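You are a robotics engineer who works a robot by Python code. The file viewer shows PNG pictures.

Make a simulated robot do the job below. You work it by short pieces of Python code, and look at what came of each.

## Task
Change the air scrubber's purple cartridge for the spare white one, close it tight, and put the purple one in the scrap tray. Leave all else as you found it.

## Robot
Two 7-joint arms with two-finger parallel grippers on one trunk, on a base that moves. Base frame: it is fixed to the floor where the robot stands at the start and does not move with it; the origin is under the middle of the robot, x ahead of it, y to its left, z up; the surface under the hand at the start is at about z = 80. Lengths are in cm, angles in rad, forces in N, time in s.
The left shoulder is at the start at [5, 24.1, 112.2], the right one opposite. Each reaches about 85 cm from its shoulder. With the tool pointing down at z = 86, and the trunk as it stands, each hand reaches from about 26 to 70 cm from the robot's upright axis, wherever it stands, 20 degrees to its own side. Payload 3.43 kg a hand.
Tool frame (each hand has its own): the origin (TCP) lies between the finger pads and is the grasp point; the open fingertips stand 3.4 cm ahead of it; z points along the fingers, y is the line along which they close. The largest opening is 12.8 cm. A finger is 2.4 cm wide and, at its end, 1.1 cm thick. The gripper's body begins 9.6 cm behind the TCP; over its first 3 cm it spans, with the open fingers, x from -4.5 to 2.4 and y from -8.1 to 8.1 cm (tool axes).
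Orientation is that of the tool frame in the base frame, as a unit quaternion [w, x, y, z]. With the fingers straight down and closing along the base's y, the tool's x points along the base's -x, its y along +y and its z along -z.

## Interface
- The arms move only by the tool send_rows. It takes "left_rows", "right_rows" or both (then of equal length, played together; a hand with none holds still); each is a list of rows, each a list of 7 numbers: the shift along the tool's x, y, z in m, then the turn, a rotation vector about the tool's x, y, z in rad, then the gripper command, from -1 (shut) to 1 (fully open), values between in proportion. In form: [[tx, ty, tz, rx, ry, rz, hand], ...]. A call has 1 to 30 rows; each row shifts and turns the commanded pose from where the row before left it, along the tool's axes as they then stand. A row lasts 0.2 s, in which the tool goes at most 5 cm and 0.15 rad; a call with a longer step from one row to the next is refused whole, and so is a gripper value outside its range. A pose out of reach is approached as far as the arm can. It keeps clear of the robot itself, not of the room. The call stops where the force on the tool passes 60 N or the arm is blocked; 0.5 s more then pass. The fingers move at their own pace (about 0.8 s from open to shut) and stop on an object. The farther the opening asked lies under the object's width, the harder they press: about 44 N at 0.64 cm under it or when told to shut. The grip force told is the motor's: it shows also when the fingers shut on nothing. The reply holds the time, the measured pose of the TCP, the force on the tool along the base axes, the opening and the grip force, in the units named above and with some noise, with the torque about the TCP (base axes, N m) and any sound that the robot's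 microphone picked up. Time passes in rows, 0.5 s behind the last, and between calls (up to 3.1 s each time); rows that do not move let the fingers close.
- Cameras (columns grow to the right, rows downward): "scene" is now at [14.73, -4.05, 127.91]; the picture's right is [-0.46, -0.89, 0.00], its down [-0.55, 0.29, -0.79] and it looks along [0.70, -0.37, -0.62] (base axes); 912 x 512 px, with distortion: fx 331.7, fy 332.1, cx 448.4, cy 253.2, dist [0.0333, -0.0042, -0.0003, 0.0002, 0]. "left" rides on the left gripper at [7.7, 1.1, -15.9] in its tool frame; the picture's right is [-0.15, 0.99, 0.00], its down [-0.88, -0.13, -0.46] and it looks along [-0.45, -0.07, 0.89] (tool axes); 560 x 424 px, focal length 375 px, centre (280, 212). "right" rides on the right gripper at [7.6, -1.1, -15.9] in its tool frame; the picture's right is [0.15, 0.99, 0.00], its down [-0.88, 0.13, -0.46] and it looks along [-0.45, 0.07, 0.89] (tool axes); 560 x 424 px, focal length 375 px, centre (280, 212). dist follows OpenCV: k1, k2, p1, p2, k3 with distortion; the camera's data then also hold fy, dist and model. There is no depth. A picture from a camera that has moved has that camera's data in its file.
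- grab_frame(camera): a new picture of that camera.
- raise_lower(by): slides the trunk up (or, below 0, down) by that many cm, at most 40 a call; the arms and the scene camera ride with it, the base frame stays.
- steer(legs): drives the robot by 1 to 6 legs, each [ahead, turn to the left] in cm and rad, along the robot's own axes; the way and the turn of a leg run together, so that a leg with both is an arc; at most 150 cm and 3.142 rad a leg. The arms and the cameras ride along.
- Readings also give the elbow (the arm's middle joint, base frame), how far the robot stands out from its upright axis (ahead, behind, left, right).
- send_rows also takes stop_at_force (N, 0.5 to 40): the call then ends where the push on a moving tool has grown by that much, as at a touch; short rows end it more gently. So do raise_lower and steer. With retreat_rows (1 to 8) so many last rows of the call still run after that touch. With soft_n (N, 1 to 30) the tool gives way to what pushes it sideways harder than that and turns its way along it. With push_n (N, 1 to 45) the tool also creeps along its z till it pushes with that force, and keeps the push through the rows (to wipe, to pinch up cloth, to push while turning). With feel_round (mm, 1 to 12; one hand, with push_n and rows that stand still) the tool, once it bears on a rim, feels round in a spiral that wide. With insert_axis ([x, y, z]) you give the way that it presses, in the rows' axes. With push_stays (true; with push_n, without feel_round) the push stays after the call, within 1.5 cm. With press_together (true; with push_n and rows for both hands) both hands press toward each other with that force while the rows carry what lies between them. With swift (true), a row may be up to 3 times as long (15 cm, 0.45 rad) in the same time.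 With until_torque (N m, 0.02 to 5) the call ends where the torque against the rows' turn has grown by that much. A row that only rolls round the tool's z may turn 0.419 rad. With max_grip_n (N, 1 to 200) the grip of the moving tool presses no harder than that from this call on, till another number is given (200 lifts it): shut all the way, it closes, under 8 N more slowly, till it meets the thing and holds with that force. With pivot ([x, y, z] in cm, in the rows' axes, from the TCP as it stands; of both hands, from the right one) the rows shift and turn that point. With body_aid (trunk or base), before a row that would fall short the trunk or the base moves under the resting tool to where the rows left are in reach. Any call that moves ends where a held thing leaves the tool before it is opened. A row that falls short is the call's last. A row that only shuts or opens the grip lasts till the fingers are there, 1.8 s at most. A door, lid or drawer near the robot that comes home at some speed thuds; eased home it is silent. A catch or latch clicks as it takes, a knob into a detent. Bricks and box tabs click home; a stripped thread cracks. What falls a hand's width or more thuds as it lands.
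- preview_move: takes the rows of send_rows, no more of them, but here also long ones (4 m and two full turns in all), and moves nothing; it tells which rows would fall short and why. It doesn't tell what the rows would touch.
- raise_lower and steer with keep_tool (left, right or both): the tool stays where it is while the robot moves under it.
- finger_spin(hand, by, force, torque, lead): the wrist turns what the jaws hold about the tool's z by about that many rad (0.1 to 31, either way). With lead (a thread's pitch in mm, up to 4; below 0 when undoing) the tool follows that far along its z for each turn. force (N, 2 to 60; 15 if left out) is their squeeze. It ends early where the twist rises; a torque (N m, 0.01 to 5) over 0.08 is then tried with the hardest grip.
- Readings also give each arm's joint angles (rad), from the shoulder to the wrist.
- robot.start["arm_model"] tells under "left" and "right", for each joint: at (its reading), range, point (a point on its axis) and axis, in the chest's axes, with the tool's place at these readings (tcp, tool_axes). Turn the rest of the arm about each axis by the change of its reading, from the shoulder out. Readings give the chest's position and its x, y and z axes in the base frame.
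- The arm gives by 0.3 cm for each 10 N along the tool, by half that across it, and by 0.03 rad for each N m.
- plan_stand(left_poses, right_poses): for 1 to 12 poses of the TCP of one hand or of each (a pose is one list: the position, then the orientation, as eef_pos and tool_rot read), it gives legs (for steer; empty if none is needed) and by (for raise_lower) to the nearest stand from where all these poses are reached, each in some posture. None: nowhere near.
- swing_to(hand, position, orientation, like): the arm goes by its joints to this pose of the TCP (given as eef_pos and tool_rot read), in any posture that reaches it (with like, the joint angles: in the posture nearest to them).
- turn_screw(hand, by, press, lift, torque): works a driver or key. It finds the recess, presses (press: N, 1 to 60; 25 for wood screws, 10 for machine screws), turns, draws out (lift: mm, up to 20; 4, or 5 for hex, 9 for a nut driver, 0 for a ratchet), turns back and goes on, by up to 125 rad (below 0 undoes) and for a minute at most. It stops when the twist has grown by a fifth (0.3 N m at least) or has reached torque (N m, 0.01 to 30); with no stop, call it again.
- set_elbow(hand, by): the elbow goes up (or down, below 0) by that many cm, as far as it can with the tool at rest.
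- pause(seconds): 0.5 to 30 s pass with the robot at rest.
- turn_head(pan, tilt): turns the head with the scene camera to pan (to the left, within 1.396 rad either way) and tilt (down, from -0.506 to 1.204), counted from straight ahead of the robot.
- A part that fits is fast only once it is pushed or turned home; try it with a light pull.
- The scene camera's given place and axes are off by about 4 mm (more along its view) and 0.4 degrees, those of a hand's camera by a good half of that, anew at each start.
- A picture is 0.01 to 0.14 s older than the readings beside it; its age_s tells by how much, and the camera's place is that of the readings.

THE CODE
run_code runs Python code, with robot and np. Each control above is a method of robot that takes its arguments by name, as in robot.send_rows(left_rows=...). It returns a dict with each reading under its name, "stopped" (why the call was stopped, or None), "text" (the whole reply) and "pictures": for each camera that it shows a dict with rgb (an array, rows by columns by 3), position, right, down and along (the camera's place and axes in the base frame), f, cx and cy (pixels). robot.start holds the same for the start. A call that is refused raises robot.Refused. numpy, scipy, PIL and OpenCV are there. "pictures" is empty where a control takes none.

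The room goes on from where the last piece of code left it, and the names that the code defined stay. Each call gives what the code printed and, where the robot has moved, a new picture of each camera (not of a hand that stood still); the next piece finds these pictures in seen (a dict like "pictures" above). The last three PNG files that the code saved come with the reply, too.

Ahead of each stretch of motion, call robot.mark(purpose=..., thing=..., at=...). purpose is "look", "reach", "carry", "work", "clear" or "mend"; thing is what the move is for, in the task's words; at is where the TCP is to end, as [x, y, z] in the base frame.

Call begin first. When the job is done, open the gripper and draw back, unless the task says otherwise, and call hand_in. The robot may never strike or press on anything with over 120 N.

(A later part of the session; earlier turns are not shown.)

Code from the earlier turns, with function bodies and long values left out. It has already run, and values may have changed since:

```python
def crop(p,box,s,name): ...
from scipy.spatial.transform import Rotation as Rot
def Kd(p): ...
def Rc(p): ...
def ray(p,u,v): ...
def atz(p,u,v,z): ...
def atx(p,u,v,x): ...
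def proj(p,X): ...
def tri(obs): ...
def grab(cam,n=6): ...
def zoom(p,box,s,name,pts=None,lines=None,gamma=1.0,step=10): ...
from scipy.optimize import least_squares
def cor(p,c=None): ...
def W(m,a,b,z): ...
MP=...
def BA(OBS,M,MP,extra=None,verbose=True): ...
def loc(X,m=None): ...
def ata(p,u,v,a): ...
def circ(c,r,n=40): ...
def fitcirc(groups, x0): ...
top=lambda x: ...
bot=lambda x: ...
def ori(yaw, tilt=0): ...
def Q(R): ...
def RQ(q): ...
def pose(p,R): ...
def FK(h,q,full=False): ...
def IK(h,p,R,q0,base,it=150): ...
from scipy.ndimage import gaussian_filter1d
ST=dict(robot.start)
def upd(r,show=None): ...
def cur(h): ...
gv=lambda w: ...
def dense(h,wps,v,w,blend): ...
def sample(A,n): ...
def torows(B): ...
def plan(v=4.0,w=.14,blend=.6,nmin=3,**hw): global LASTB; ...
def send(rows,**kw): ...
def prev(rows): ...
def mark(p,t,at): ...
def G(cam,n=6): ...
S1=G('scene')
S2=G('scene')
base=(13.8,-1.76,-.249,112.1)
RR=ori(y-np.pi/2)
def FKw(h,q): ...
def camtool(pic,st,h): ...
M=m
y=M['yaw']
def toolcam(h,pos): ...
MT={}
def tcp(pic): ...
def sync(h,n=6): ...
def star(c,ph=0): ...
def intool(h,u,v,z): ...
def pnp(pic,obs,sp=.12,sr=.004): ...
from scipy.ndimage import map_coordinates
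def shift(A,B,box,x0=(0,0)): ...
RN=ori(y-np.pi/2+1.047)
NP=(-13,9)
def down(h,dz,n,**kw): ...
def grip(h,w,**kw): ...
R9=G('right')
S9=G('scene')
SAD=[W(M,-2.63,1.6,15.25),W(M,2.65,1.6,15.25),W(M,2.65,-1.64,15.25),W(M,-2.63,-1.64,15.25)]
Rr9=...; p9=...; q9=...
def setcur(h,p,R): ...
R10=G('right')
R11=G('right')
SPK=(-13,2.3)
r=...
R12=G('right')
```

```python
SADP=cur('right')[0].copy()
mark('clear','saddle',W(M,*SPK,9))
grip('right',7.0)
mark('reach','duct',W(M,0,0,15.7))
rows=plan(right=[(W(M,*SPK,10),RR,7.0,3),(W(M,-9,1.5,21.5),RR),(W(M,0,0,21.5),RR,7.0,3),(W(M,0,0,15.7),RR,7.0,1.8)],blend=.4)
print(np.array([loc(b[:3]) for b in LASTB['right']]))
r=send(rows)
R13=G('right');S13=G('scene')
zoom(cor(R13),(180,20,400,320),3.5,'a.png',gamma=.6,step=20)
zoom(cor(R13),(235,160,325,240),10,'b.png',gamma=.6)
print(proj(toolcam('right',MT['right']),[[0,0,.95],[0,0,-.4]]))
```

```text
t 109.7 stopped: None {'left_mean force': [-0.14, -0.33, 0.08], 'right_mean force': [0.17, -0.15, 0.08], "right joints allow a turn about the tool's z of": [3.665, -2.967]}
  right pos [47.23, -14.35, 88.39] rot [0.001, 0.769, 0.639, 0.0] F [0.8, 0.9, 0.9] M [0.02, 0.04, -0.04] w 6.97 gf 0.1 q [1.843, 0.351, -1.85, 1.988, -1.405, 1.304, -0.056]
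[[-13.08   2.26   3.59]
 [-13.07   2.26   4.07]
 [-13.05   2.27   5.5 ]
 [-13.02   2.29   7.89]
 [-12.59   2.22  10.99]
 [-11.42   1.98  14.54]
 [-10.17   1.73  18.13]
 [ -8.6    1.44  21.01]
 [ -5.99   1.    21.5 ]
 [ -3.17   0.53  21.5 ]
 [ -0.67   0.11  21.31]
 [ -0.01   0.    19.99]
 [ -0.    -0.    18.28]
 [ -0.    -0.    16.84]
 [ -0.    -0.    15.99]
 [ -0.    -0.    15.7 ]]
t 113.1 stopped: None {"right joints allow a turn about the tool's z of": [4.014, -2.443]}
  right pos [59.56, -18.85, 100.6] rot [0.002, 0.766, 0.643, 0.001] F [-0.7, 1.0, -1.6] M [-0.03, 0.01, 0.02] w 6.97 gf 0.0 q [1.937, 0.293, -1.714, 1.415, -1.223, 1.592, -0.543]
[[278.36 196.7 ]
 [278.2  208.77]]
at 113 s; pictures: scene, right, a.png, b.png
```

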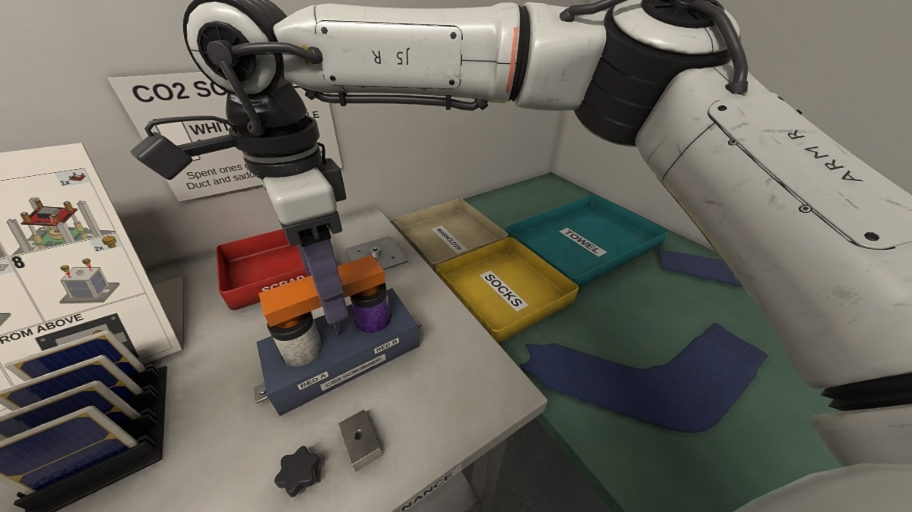

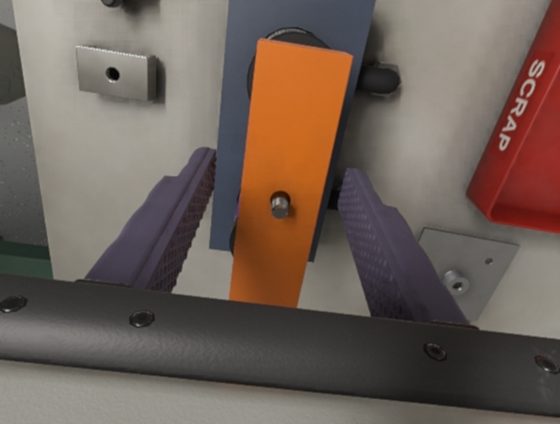

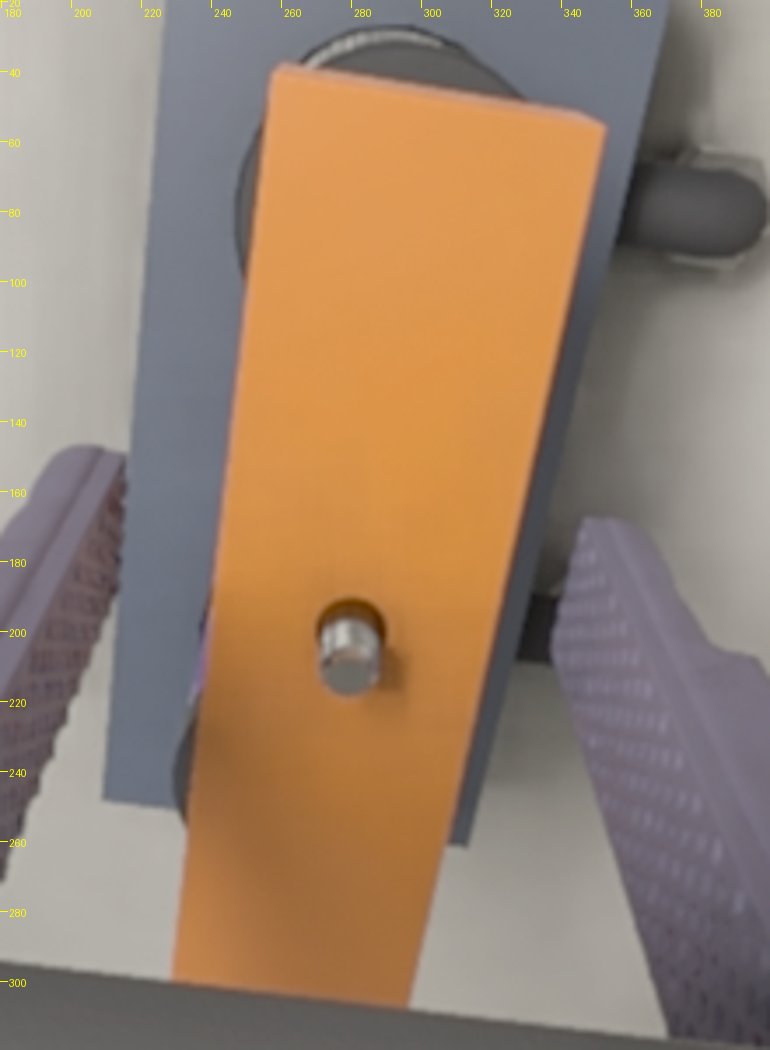

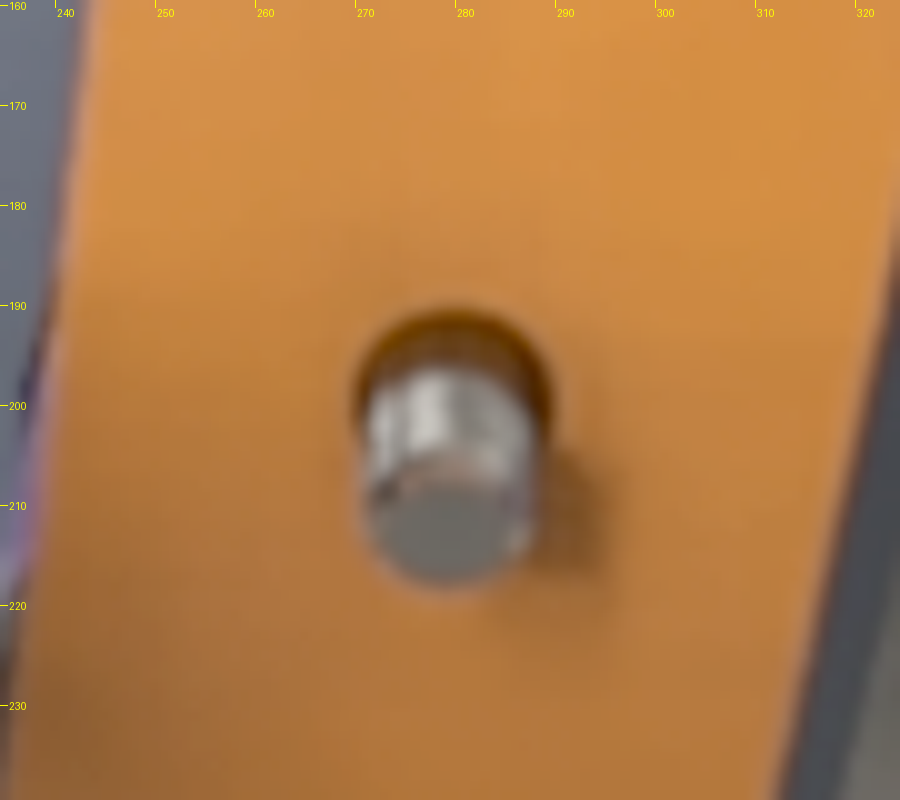

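```python
r=grip('right',0,max_grip_n=45)
R14=G('right');S14=G('scene');DUCTGRIP=cur('right')[0].copy()
mark('carry','duct',W(M,0,0,20.7))
r=down('right',-5.0,10,stop_at_force=30)
R15=G('right');S15=G('scene')
zoom(cor(S15),(240,210,410,350),6.5,'a.png',gamma=.6)
zoom(cor(R15),(180,10,400,310),3.5,'b.png',gamma=.6,step=20)
```

```text
t 114.3 stopped: None {'left_mean force': [-0.02, -0.01, 0.1], 'right_mean force': [-0.14, 0.32, 0.09], "right joints allow a turn about the tool's z of": [4.014, -2.443]}
  right pos [59.57, -18.86, 100.6] rot [0.002, 0.766, 0.643, 0.001] F [-0.3, -0.1, 0.7] M [-0.01, 0.03, -0.01] w 3.97 gf 43.9 q [1.937, 0.293, -1.714, 1.415, -1.223, 1.593, -0.543]
t 116.7 stopped: None {"right joints allow a turn about the tool's z of": [4.014, -2.443]}
  right pos [59.62, -18.82, 105.57] rot [0.002, 0.766, 0.643, 0.001] F [-0.3, 0.4, -0.6] M [0.0, 0.03, 0.03] w 3.97 gf 44.1 q [2.002, 0.269, -1.665, 1.332, -1.175, 1.688, -0.576]
at 117 s; pictures: scene, right, a.png, b.png
```

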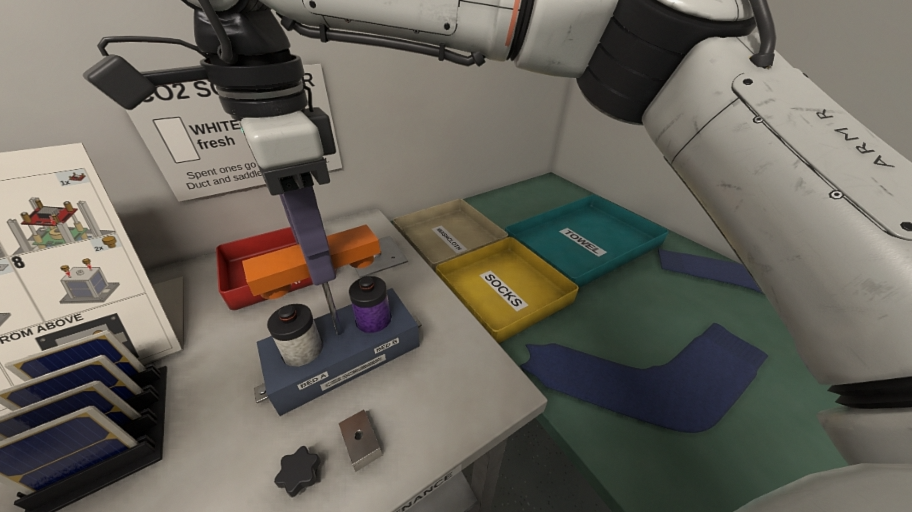

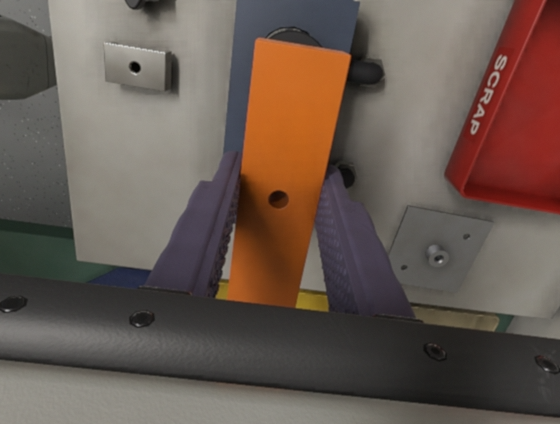

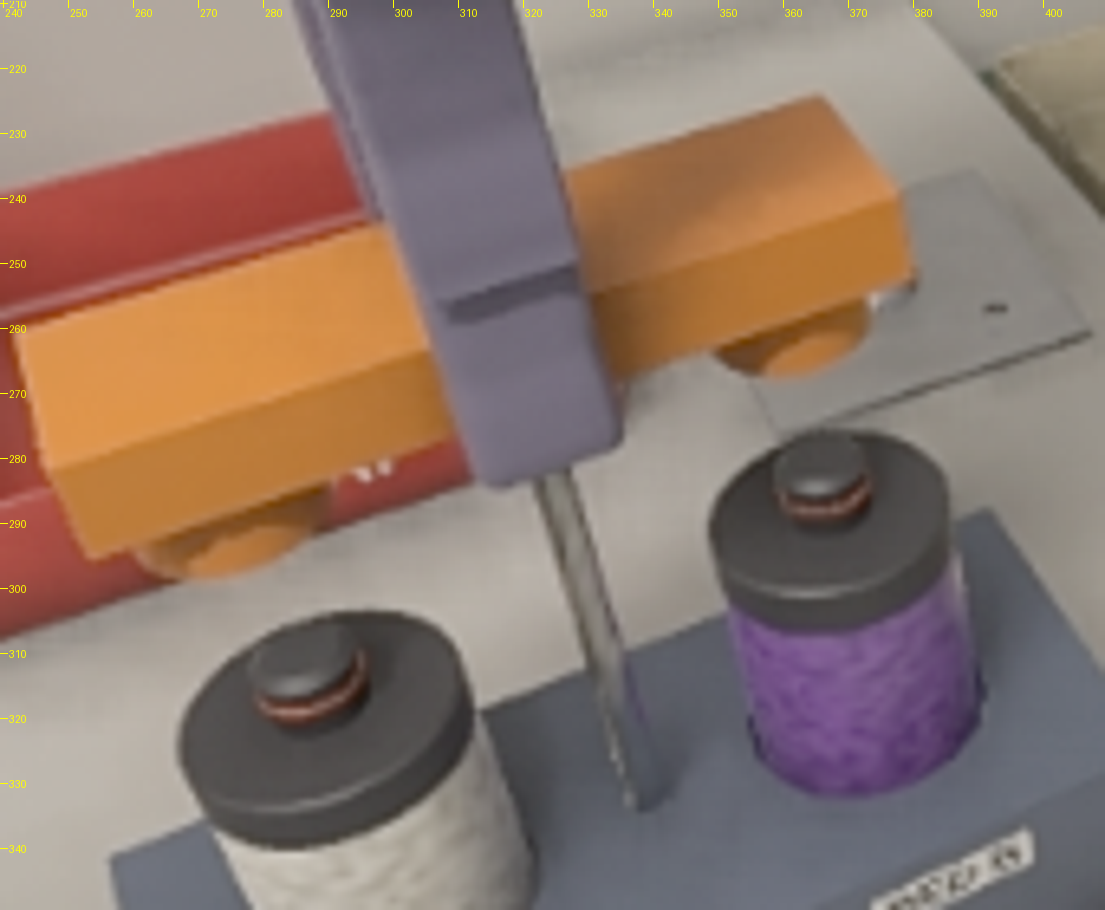

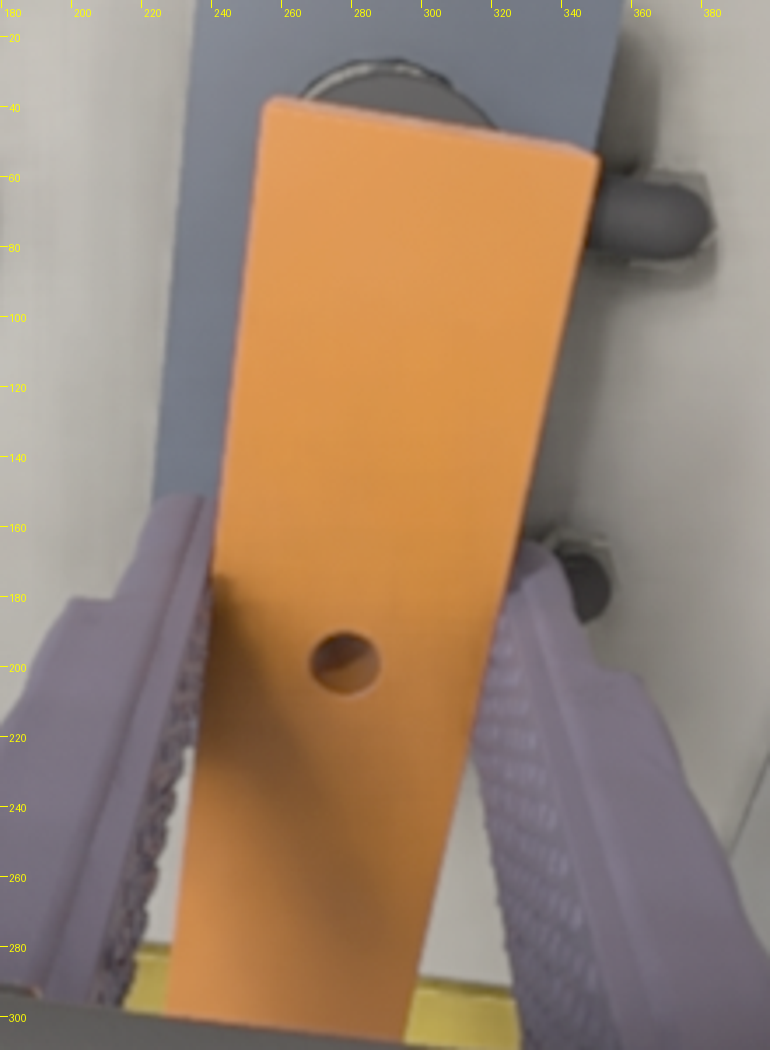

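```python
DPK=(-13,-9.3);mark('carry','duct',W(M,*DPK,4.7))
rows=plan(right=[(W(M,-8.5,-5,20.8),RR),(W(M,*DPK,11.5),RR),(W(M,*DPK,5.6),RR,0,2.5)],blend=.45);prev(rows)
r=send(rows)
if not r['stopped']: r=down('right',1.6,7,stop_at_force=3)
R16=G('right');S16=G('scene')
zoom(cor(R16),(180,10,400,310),3.5,'b.png',gamma=.6,step=20)
zoom(cor(S16),(200,200,410,380),5,'a.png',gamma=.6,lines=[circ(W(M,0,b,11.1),2.5) for b in(-5,5)])
for u,v in [(464,192),(447,168)]: print([loc(atz(q9,u,v,M['z']+z)) for z in(0,4.5)])
print('tray rim',[loc(atz(cor(S2),u,v,M['z']+4.6)) for u,v in[(216,244),(314,221),(219,290)]],[loc(atz(cor(S1),u,v,M['z']+4.6)) for u,v in[(321,190.5),(393.5,182),(320.5,222.5)]])
```

```text
preview {'right_rows': 11} every row is in reach
t 119.1 stopped: None {"right joints allow a turn about the tool's z of": [3.316, -2.618]}
  right pos [45.23, -25.77, 90.27] rot [-0.002, 0.769, 0.639, 0.003] F [-1.0, 0.1, -0.8] M [-0.03, 0.01, -0.04] w 3.97 gf 44.3 q [1.859, 0.761, -1.831, 2.147, -1.424, 1.407, -0.288]
t 120.8 stopped: stopped in row 6 (right hand): the force on the tool changed by as much as was asked; the commanded pose now lies on the row's line, as far along as the tool got {"right joints allow a turn about the tool's z of": [3.316, -2.618], 'stopped in row 6 (right hand)': "the force on the tool changed by as much as was asked; the commanded pose now lies on the row's line, as far along as the tool got"}
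  right pos [45.18, -25.74, 89.33] rot [0.0, 0.769, 0.64, 0.0] F [-0.5, 0.4, 1.5] M [-0.05, 0.01, 0.0] w 3.97 gf 43.4 q [1.841, 0.757, -1.84, 2.15, -1.449, 1.396, -0.279]
[array([21.1 , -6.02,  0.  ]), array([18.44, -4.39,  4.5 ])]
[array([18.31, -3.6 ,  0.  ]), array([15.99, -2.26,  4.5 ])]
tray rim [array([33.02, 13.26,  4.6 ]), array([31.81, -4.46,  4.6 ]), array([18.73, 13.67,  4.6 ])] [array([32.64, 13.2 ,  4.6 ]), array([32.23, -4.46,  4.6 ]), array([17.8 , 13.56,  4.6 ])]
at 121 s; pictures: scene, right, b.png, a.png
```

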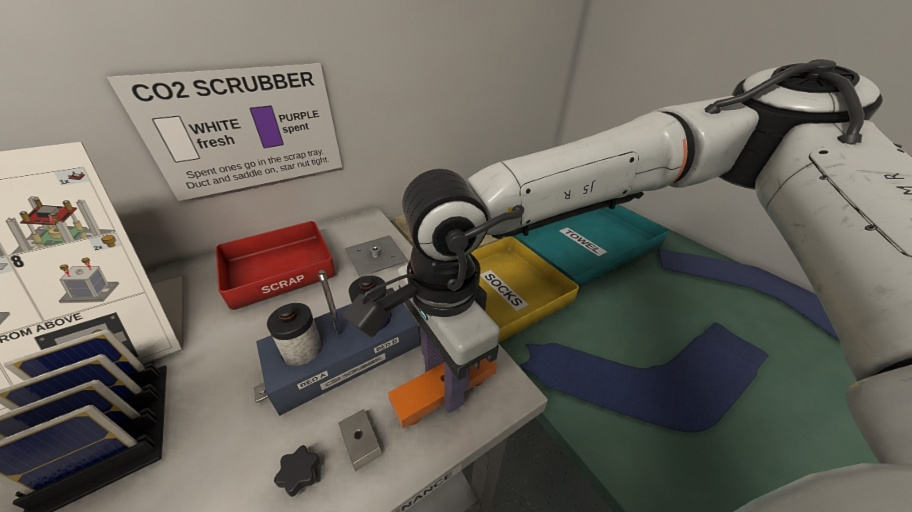

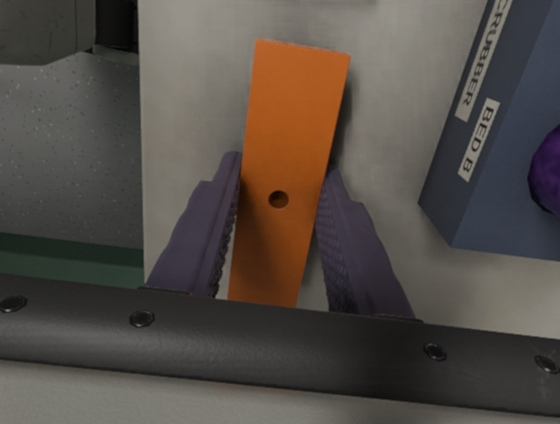

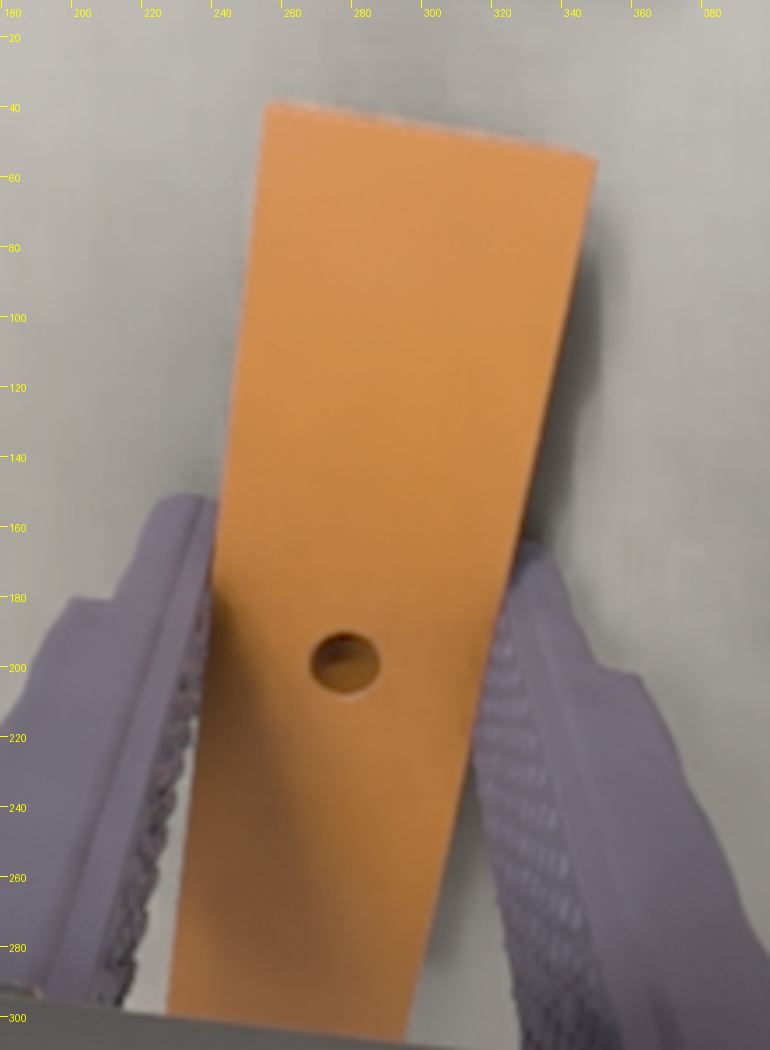

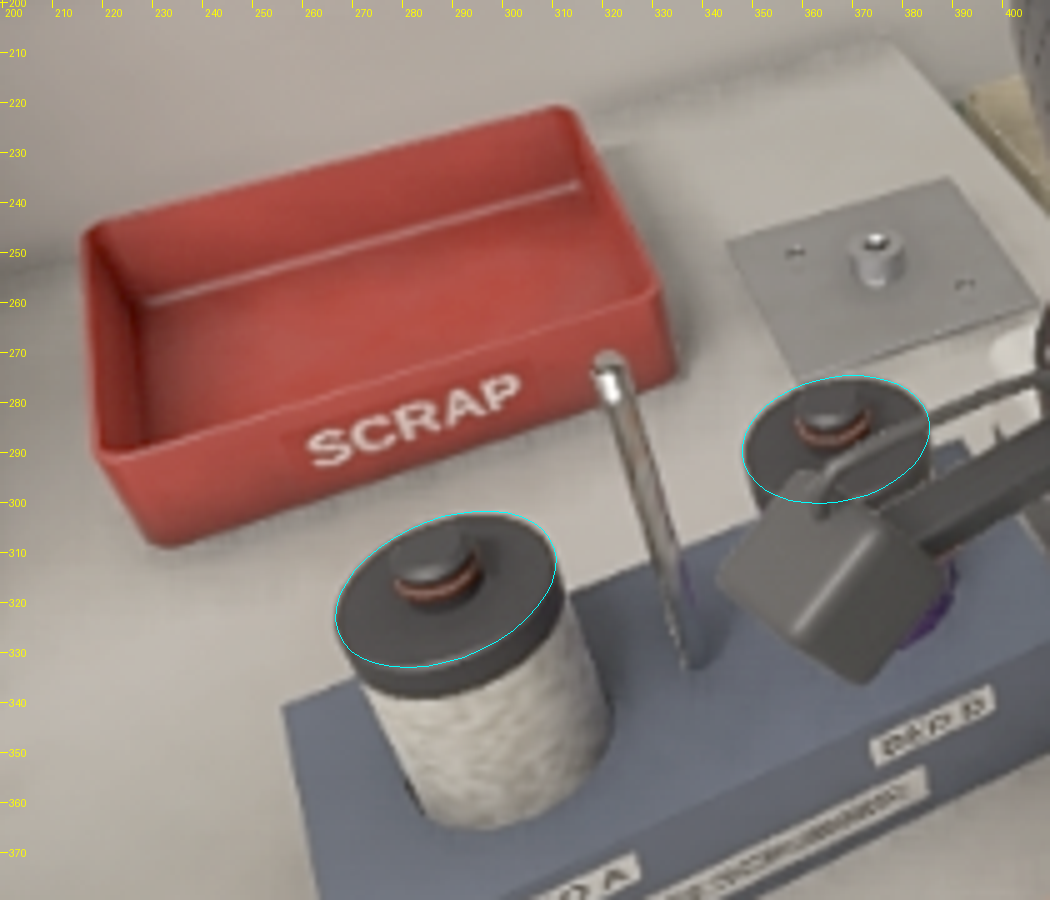

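```python
DUCTP=cur('right')[0].copy()
tau=.65
def slant(psi,t=tau): return ori(y+psi,t)*Rot.from_euler('z',np.pi)
psi=np.radians(62);RP=slant(psi);RT=slant(np.radians(18))
print((slant(np.pi/2,0).inv()*RR).magnitude())
PG=W(M,-.4*np.cos(psi),-5-.4*np.sin(psi),9.8);PP=PG-RP.apply([0,0,7.5]);PT=W(M,24.0,1.5,8.9)
q=ST['right_joint angles']
for n,p,R in [('pre',PP,RP),('g',PG,RP),('up',PG+[0,0,7],RP),('trayup',PT+[0,0,7],RT),('tray',PT,RT)]:
    q,e=IK('right',p,R,q,base);print(n,q,e)
rows=plan(right=[(W(M,*DPK,11),RR,7.0,3),(PP,RP,7.6)],blend=.5)
def longrows(h,lst):
    p,R=cur(h);B=[np.r_[p,R.as_quat(),7]]+[np.r_[a,b.as_quat(),7] for a,b in lst];return {h+'_rows':torows(np.array(B))}
prev(longrows('right',[(W(M,*DPK,11),RR),(PP,RP),(PG,RP),(PG+[0,0,7],RP),(PT+[0,0,7],RT),(PT,RT)]))
```

```text
0.0008795685610391493
pre [ 1.82  1.06 -1.64  1.97 -1.23  1.04 -0.28] 0.0
g [ 1.72  0.93 -1.71  1.93 -1.37  0.88 -0.2 ] 0.0
up [ 1.84  0.91 -1.64  1.89 -1.25  1.02 -0.2 ] 0.0
trayup [ 1.79  0.11 -1.78  0.85 -1.52  0.97  0.41] 0.0
tray [ 1.7   0.13 -1.84  0.89 -1.59  0.85  0.47] 0.0
preview {'right_rows': 6} every row is in reach
at 121 s; pictures: scene
```

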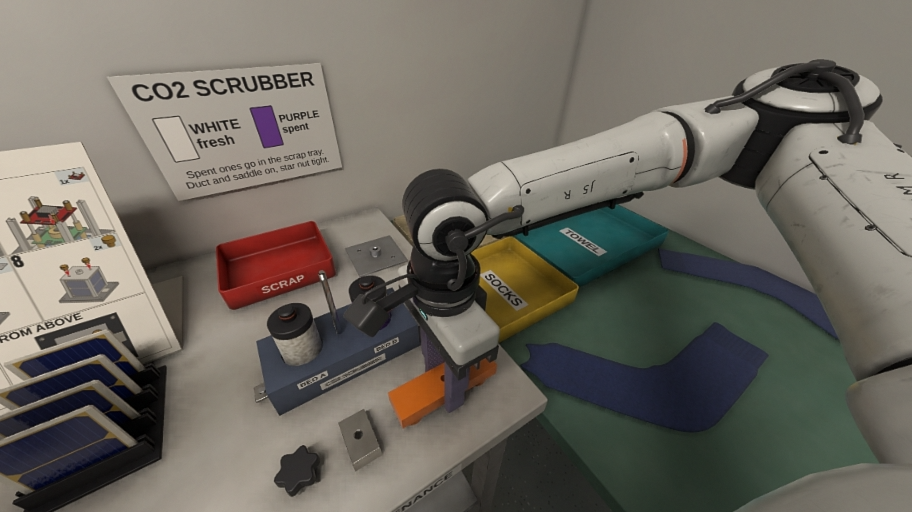

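```python
mark('clear','duct',W(M,*DPK,12))
grip('right',6.4)
mark('reach','purple cartridge',PG)
r=send(plan(right=[(W(M,*DPK,12.5),RR,6.4,3),(PP,RP,7.8),(PG,RP,7.8,2)],blend=.4))
R17=G('right');S17=G('scene')
zoom(cor(R17),(170,80,390,300),4.5,'a.png',gamma=.6,step=20,lines=[circ(W(M,0,-5,11.1),2.5)])
zoom(cor(S17),(300,230,520,440),4.5,'b.png',gamma=.6,step=20)
```

```text
t 121.6 stopped: None {'left_mean force': [-0.13, 0.09, -0.05], 'right_mean force': [-0.07, 0.04, 0.02], "right joints allow a turn about the tool's z of": [3.316, -2.618]}
  right pos [45.18, -25.73, 89.33] rot [0.0, 0.769, 0.64, 0.0] F [1.2, -0.9, 1.1] M [0.01, 0.0, 0.02] w 6.42 gf 0.1 q [1.841, 0.757, -1.84, 2.15, -1.449, 1.396, -0.279]
t 125.3 stopped: None {"right joints allow a turn about the tool's z of": [3.665, -2.793]}
  right pos [58.52, -23.96, 94.56] rot [-0.14, 0.853, 0.413, 0.286] F [0.4, -0.4, -0.4] M [0.03, 0.01, 0.02] w 7.71 gf 0.0 q [1.717, 0.925, -1.709, 1.925, -1.368, 0.885, -0.206]
at 125 s; pictures: scene, right, a.png, b.png
```

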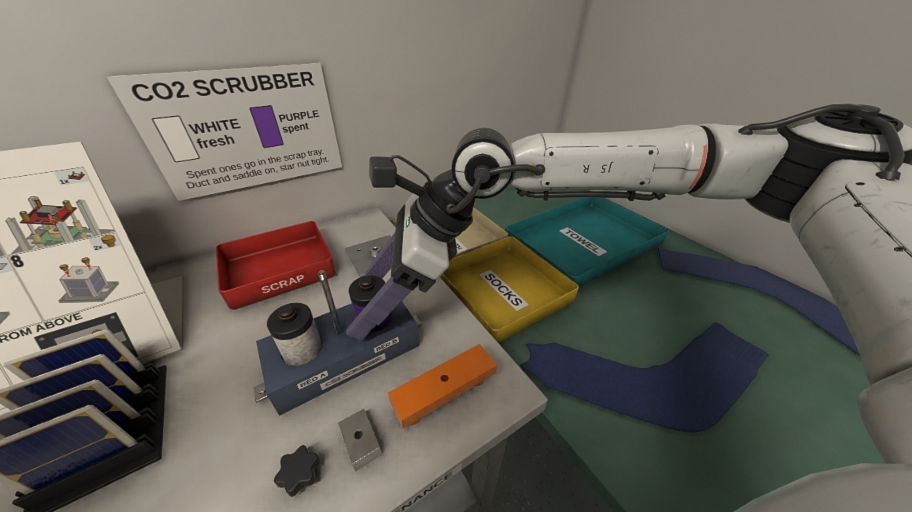

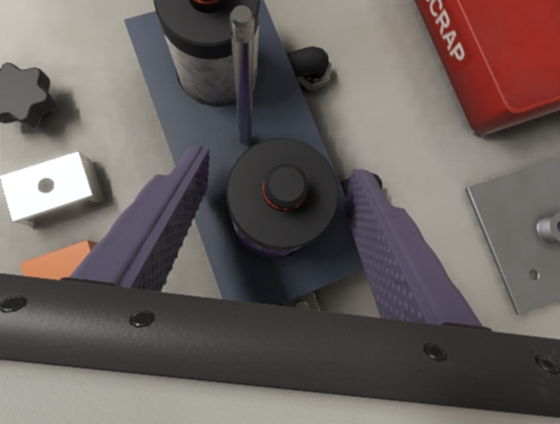

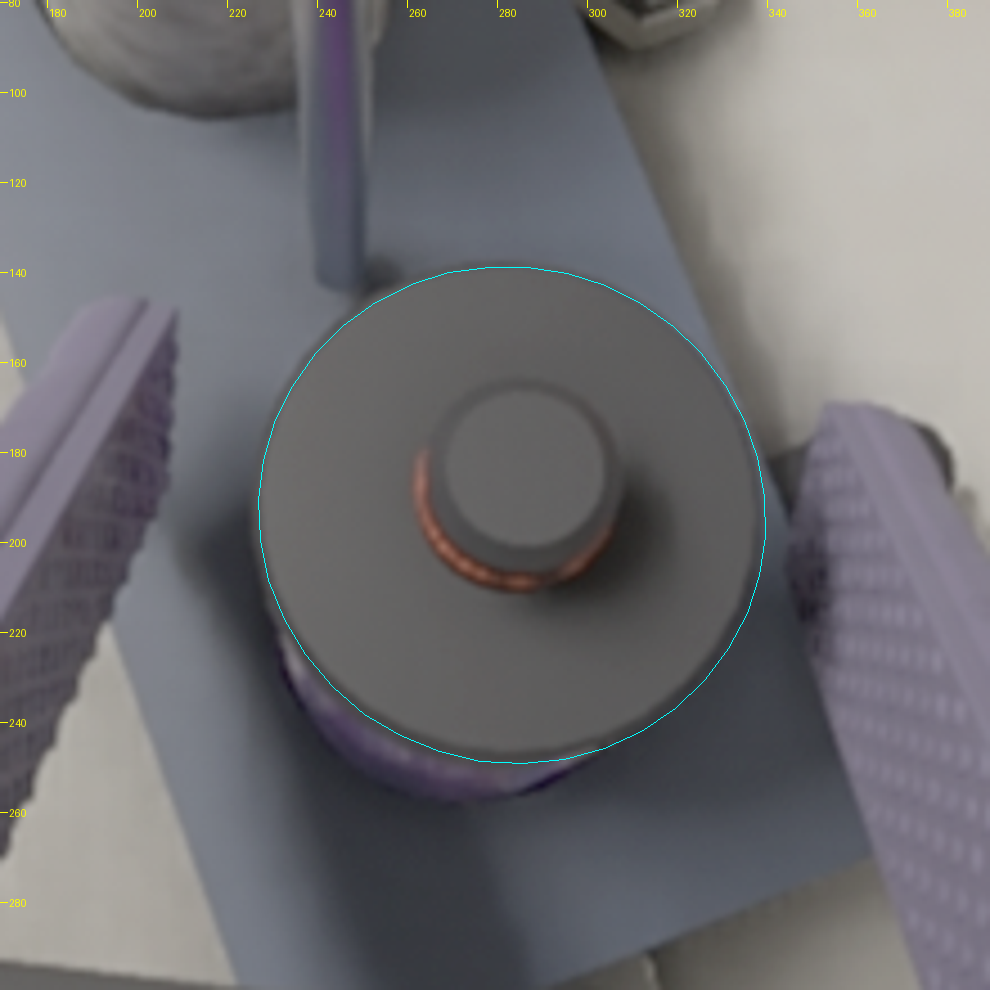

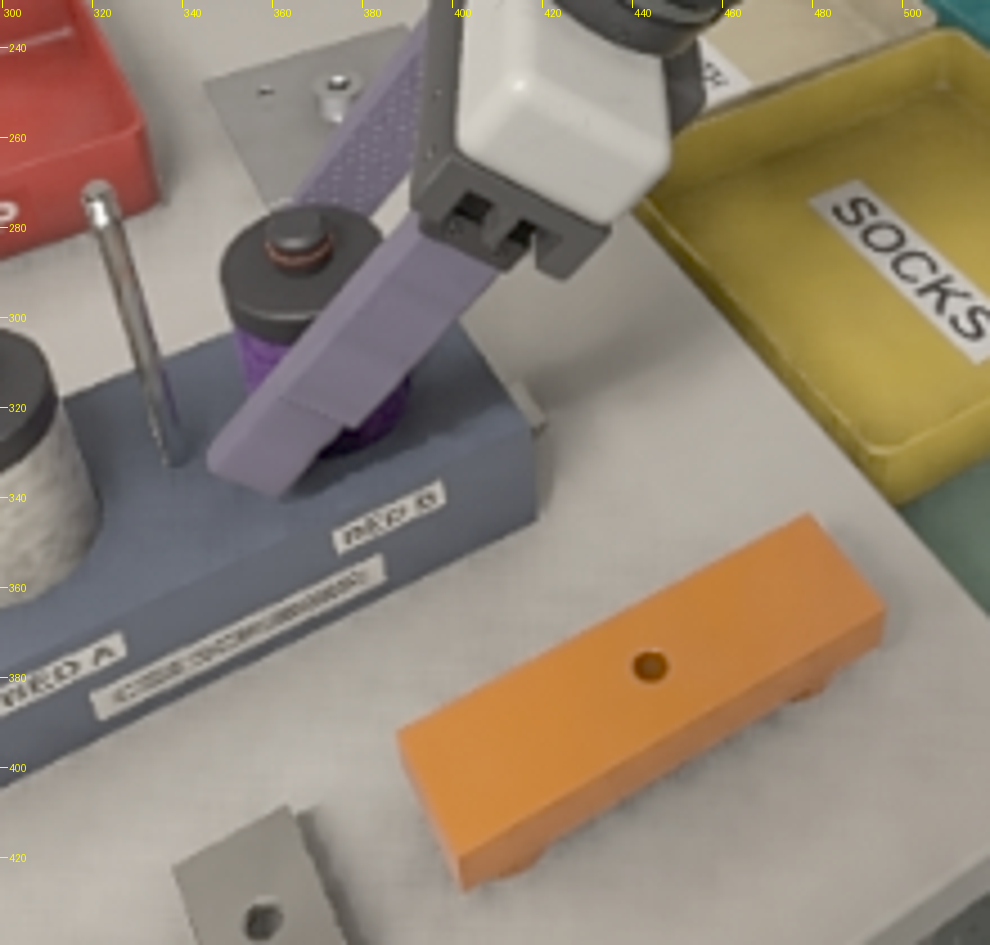

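```python
print(intool('right',282.7,193,-.8))
r=send({'right_rows':[[0,.0016,0,0,0,0,gv(6.5)],[0,0,0,0,0,0,-1]]},max_grip_n=40)
R18=G('right')
mark('carry','purple cartridge',PG+[0,0,6.5])
r=down('right',-6.5,13,stop_at_force=30)
R19=G('right');S19=G('scene')
zoom(cor(S19),(300,200,430,360),6,'b.png',gamma=.6)
zoom(cor(R19),(170,80,390,300),4.5,'a.png',gamma=.6,step=20)
```

```text
[ 1.    0.06 -0.8 ]
t 126.7 stopped: None {"right joints allow a turn about the tool's z of": [3.665, -2.793]}
  right pos [58.54, -24.08, 94.7] rot [-0.141, 0.853, 0.412, 0.288] F [0.7, 0.6, 0.5] M [0.0, -0.01, 0.01] w 4.91 gf 43.9 q [1.714, 0.93, -1.703, 1.923, -1.365, 0.88, -0.215]
t 129.7 stopped: None {"right joints allow a turn about the tool's z of": [3.665, -2.793]}
  right pos [58.73, -24.36, 101.19] rot [-0.141, 0.853, 0.412, 0.288] F [-0.8, 0.6, -0.8] M [-0.02, 0.0, 0.01] w 4.91 gf 43.6 q [1.81, 0.918, -1.614, 1.883, -1.258, 1.023, -0.209]
at 130 s; pictures: scene, right, b.png, a.png
```

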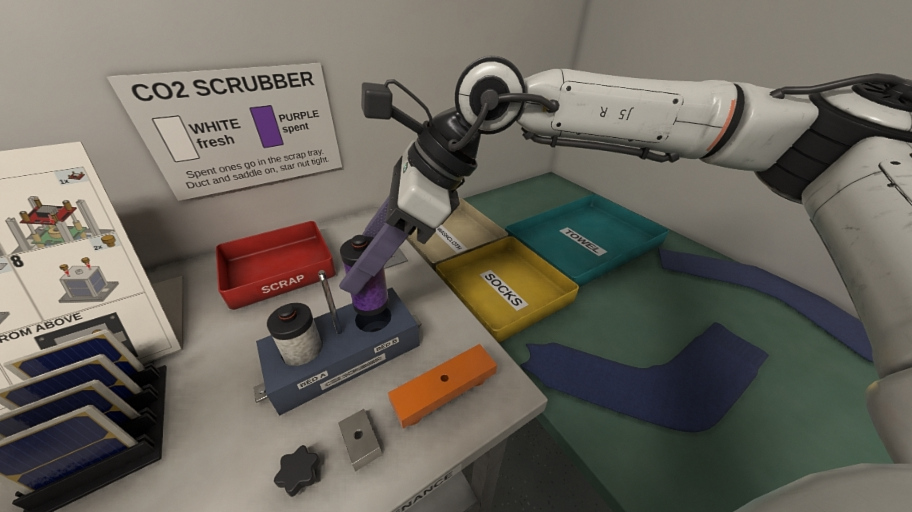

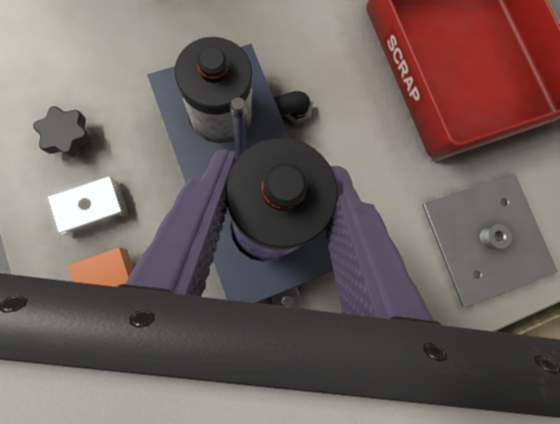

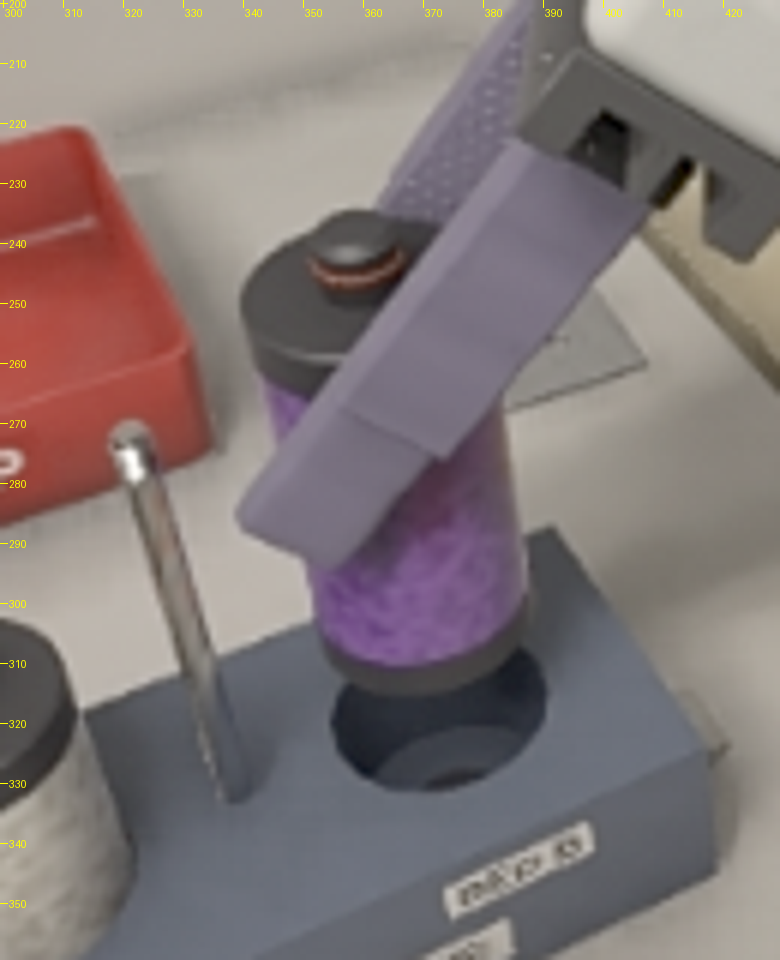

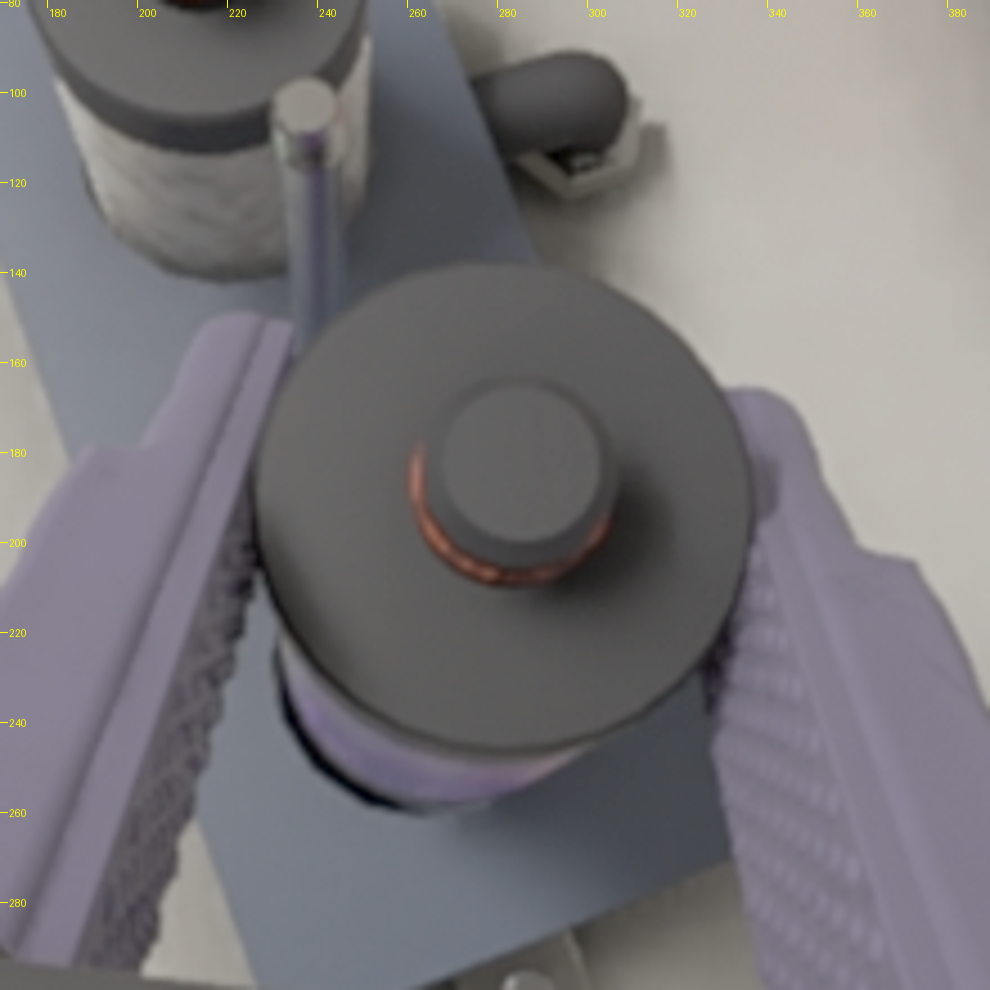

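```python
print('bottom',ata(cor(S19),368,315.5,-2.45))
mark('carry','purple cartridge',PT)
rows=plan(right=[(W(M,7,-7.3,16.8),slant(np.radians(55))),(W(M,24,1.5,16.3),RT),(PT+[0,0,1.5],RT,0,2.2)],blend=.45);prev(rows)
r=send(rows)
if not r['stopped']: r=down('right',2.8,10,stop_at_force=3)
R20=G('right');S20=G('scene')
zoom(cor(S20),(200,170,430,360),5,'b.png',gamma=.6)
```

```text
bottom [-2.45 -3.81  8.36]
preview {'right_rows': 13} every row is in reach
t 132.8 stopped: None {"right joints allow a turn about the tool's z of": [2.443, -3.316]}
  right pos [83.49, -21.66, 95.28] rot [-0.022, 0.945, 0.062, 0.319] F [-0.2, -0.6, -1.5] M [-0.01, 0.03, 0.0] w 4.91 gf 44.4 q [1.723, 0.129, -1.834, 0.894, -1.573, 0.876, 0.463]
t 134.7 stopped: stopped in row 7 (right hand): the force on the tool changed by as much as was asked; the commanded pose now lies on the row's line, as far along as the tool got {"right joints allow a turn about the tool's z of": [2.443, -3.491], 'stopped in row 7 (right hand)': "the force on the tool changed by as much as was asked; the commanded pose now lies on the row's line, as far along as the tool got"}
  right pos [83.48, -21.85, 93.92] rot [-0.023, 0.945, 0.062, 0.32] F [-0.1, 0.0, -0.3] M [-0.05, -0.01, -0.03] w 4.91 gf 44.0 q [1.702, 0.129, -1.843, 0.894, -1.588, 0.853, 0.471]
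at 135 s; pictures: scene, right, b.png
```

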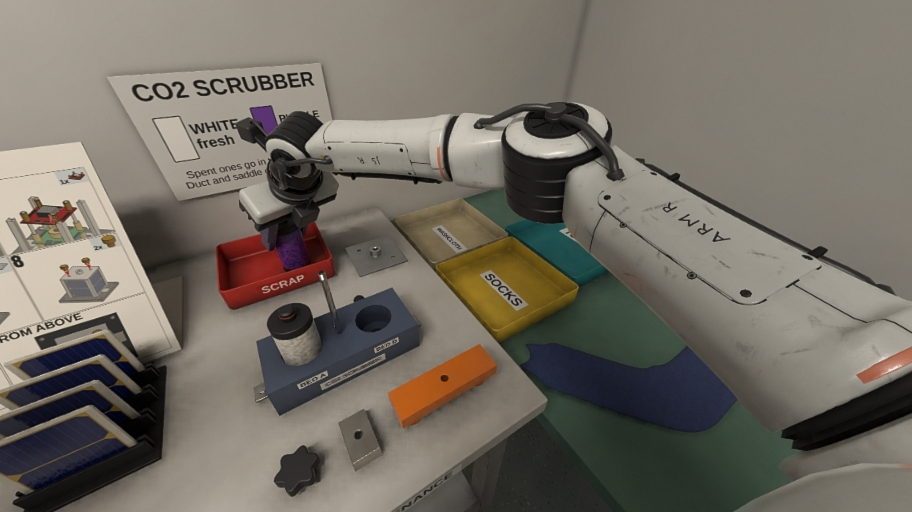

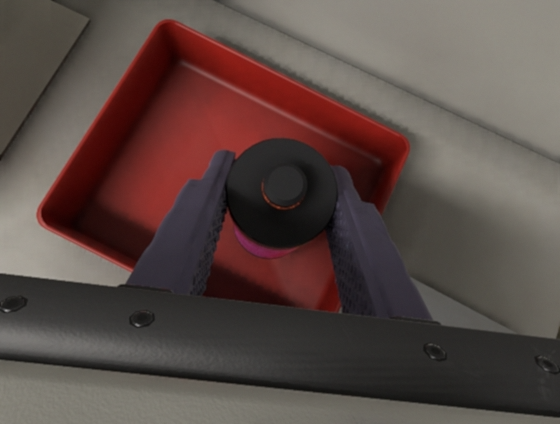

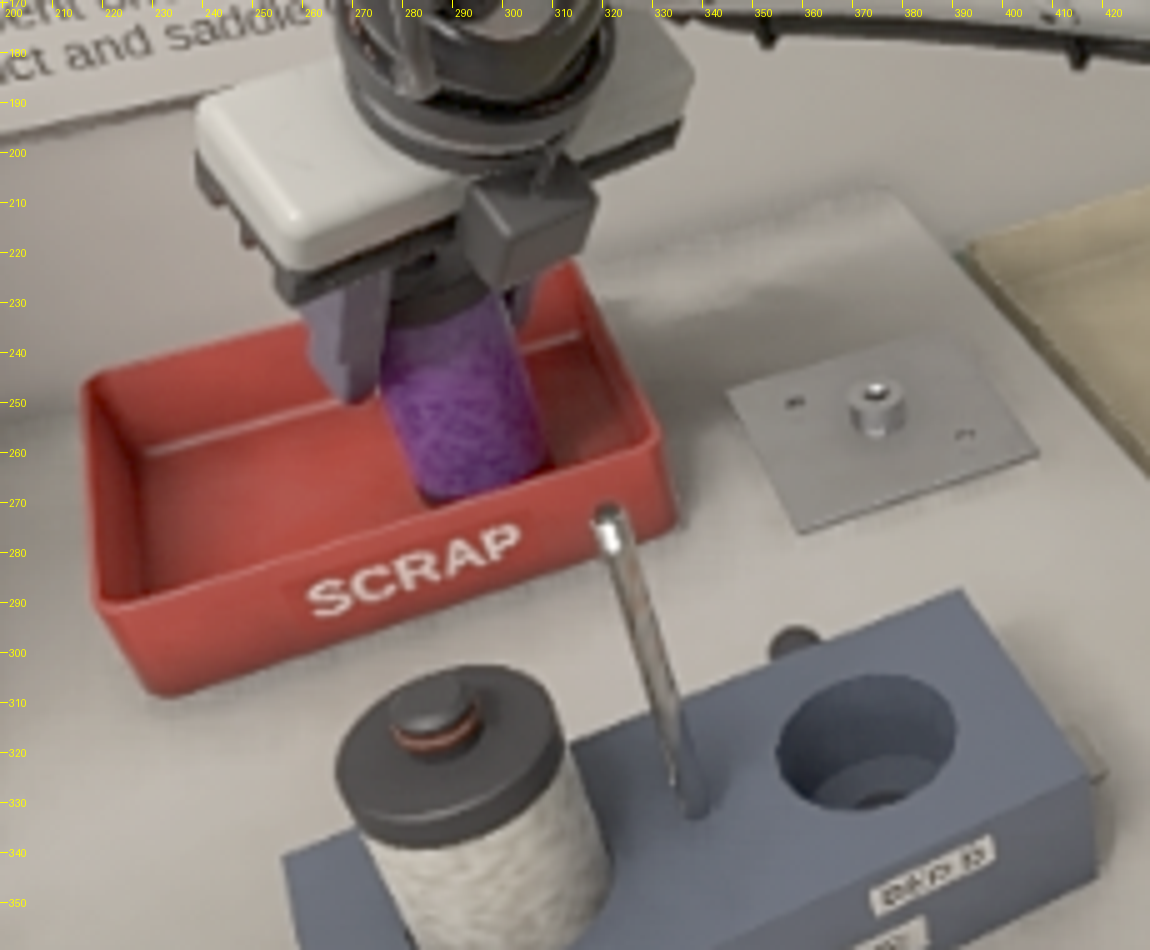

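```python
PW=W(M,-12,-25,14)
mark('clear','purple cartridge',PW)
grip('right',7.6)
p,R=cur('right')
rows=plan(right=[(p-RT.apply([0,0,8.5]),RT,7.6,2.5),(W(M,10,-15,18.5),slant(np.radians(45),.42)),(PW,RR,7.0)],blend=.6);prev(rows)
r=send(rows)
L21=G('left');S21=G('scene')
def edgecirc(pic,cam,c,r,ang=None,span=.35,sign=0):
    # radial edge search round a level circle; gives pixel points
    g=pic['rgb'].astype(float).mean(2);out=[]
    for t in (np.linspace(0,2*np.pi,48,endpoint=False) if ang is None else ang):
        rr=np.linspace(r-span,r+span,57);uv=proj(cam,np.array(c)+np.c_[rr*np.cos(t),rr*np.sin(t),0*rr])
        d=gaussian_filter1d(map_coordinates(g,[uv[:,1],uv[:,0]],order=3),3,order=1);d=np.abs(d) if sign==0 else sign*d
        out.append(uv[4+np.argmax(d[4:-4])])
    return np.array(out)
def fitc(cam,uv,z):
    P=np.array([atz(cam,u,v,z)[:2] for u,v in uv]);s=least_squares(lambda x:np.linalg.norm(P-x[:2],axis=1)-x[2],[*P.mean(0),2.5],loss='cauchy',f_scale=.02);return s.x,np.median(np.abs(s.fun))
tl=toolcam('left',MT['left'])
print('spigot top',intool('left',274.2,143.6,9.0))
zoom(L21,(220,70,330,190),8,'a.png',gamma=.6)
s21=cor(S21);uv=edgecirc(S21,s21,W(M,0,-5,M['h']),2.6);x,e=fitc(s21,uv,M['z']+M['h']);print('well',loc([*x[:2],M['z']]),x[2],e)
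zoom(s21,(200,190,430,360),5,'b.png',gamma=.6,lines=[circ([*x[:2],M['z']+M['h']],x[2])],pts=[MP[k](M) for k in('BTR','FTR','BTL')])
```

```text
t 135.7 stopped: None {'left_mean force': [-0.14, -0.08, 0.16], 'right_mean force': [0.11, -0.15, 0.26], "right joints allow a turn about the tool's z of": [2.443, -3.491]}
  right pos [83.48, -21.86, 93.93] rot [-0.022, 0.945, 0.061, 0.32] F [-0.5, 0.2, -0.5] M [0.0, 0.02, -0.01] w 7.6 gf 0.0 q [1.702, 0.129, -1.843, 0.894, -1.588, 0.853, 0.471]
preview {'right_rows': 18} every row is in reach
t 139.9 stopped: None {"right joints allow a turn about the tool's z of": [3.84, -2.094]}
  right pos [43.22, -41.48, 98.96] rot [0.001, 0.767, 0.641, -0.001] F [1.0, -0.7, -0.5] M [0.03, -0.02, -0.01] w 6.9 gf 0.0 q [2.042, 1.183, -1.766, 2.028, -1.309, 1.71, -0.794]
spigot top [ 0.24 -0.29  9.  ]
well [ 0.   -4.99  0.  ] 2.6121742196646722 0.011357673947773428
at 140 s; pictures: scene, right, a.png, b.png
```

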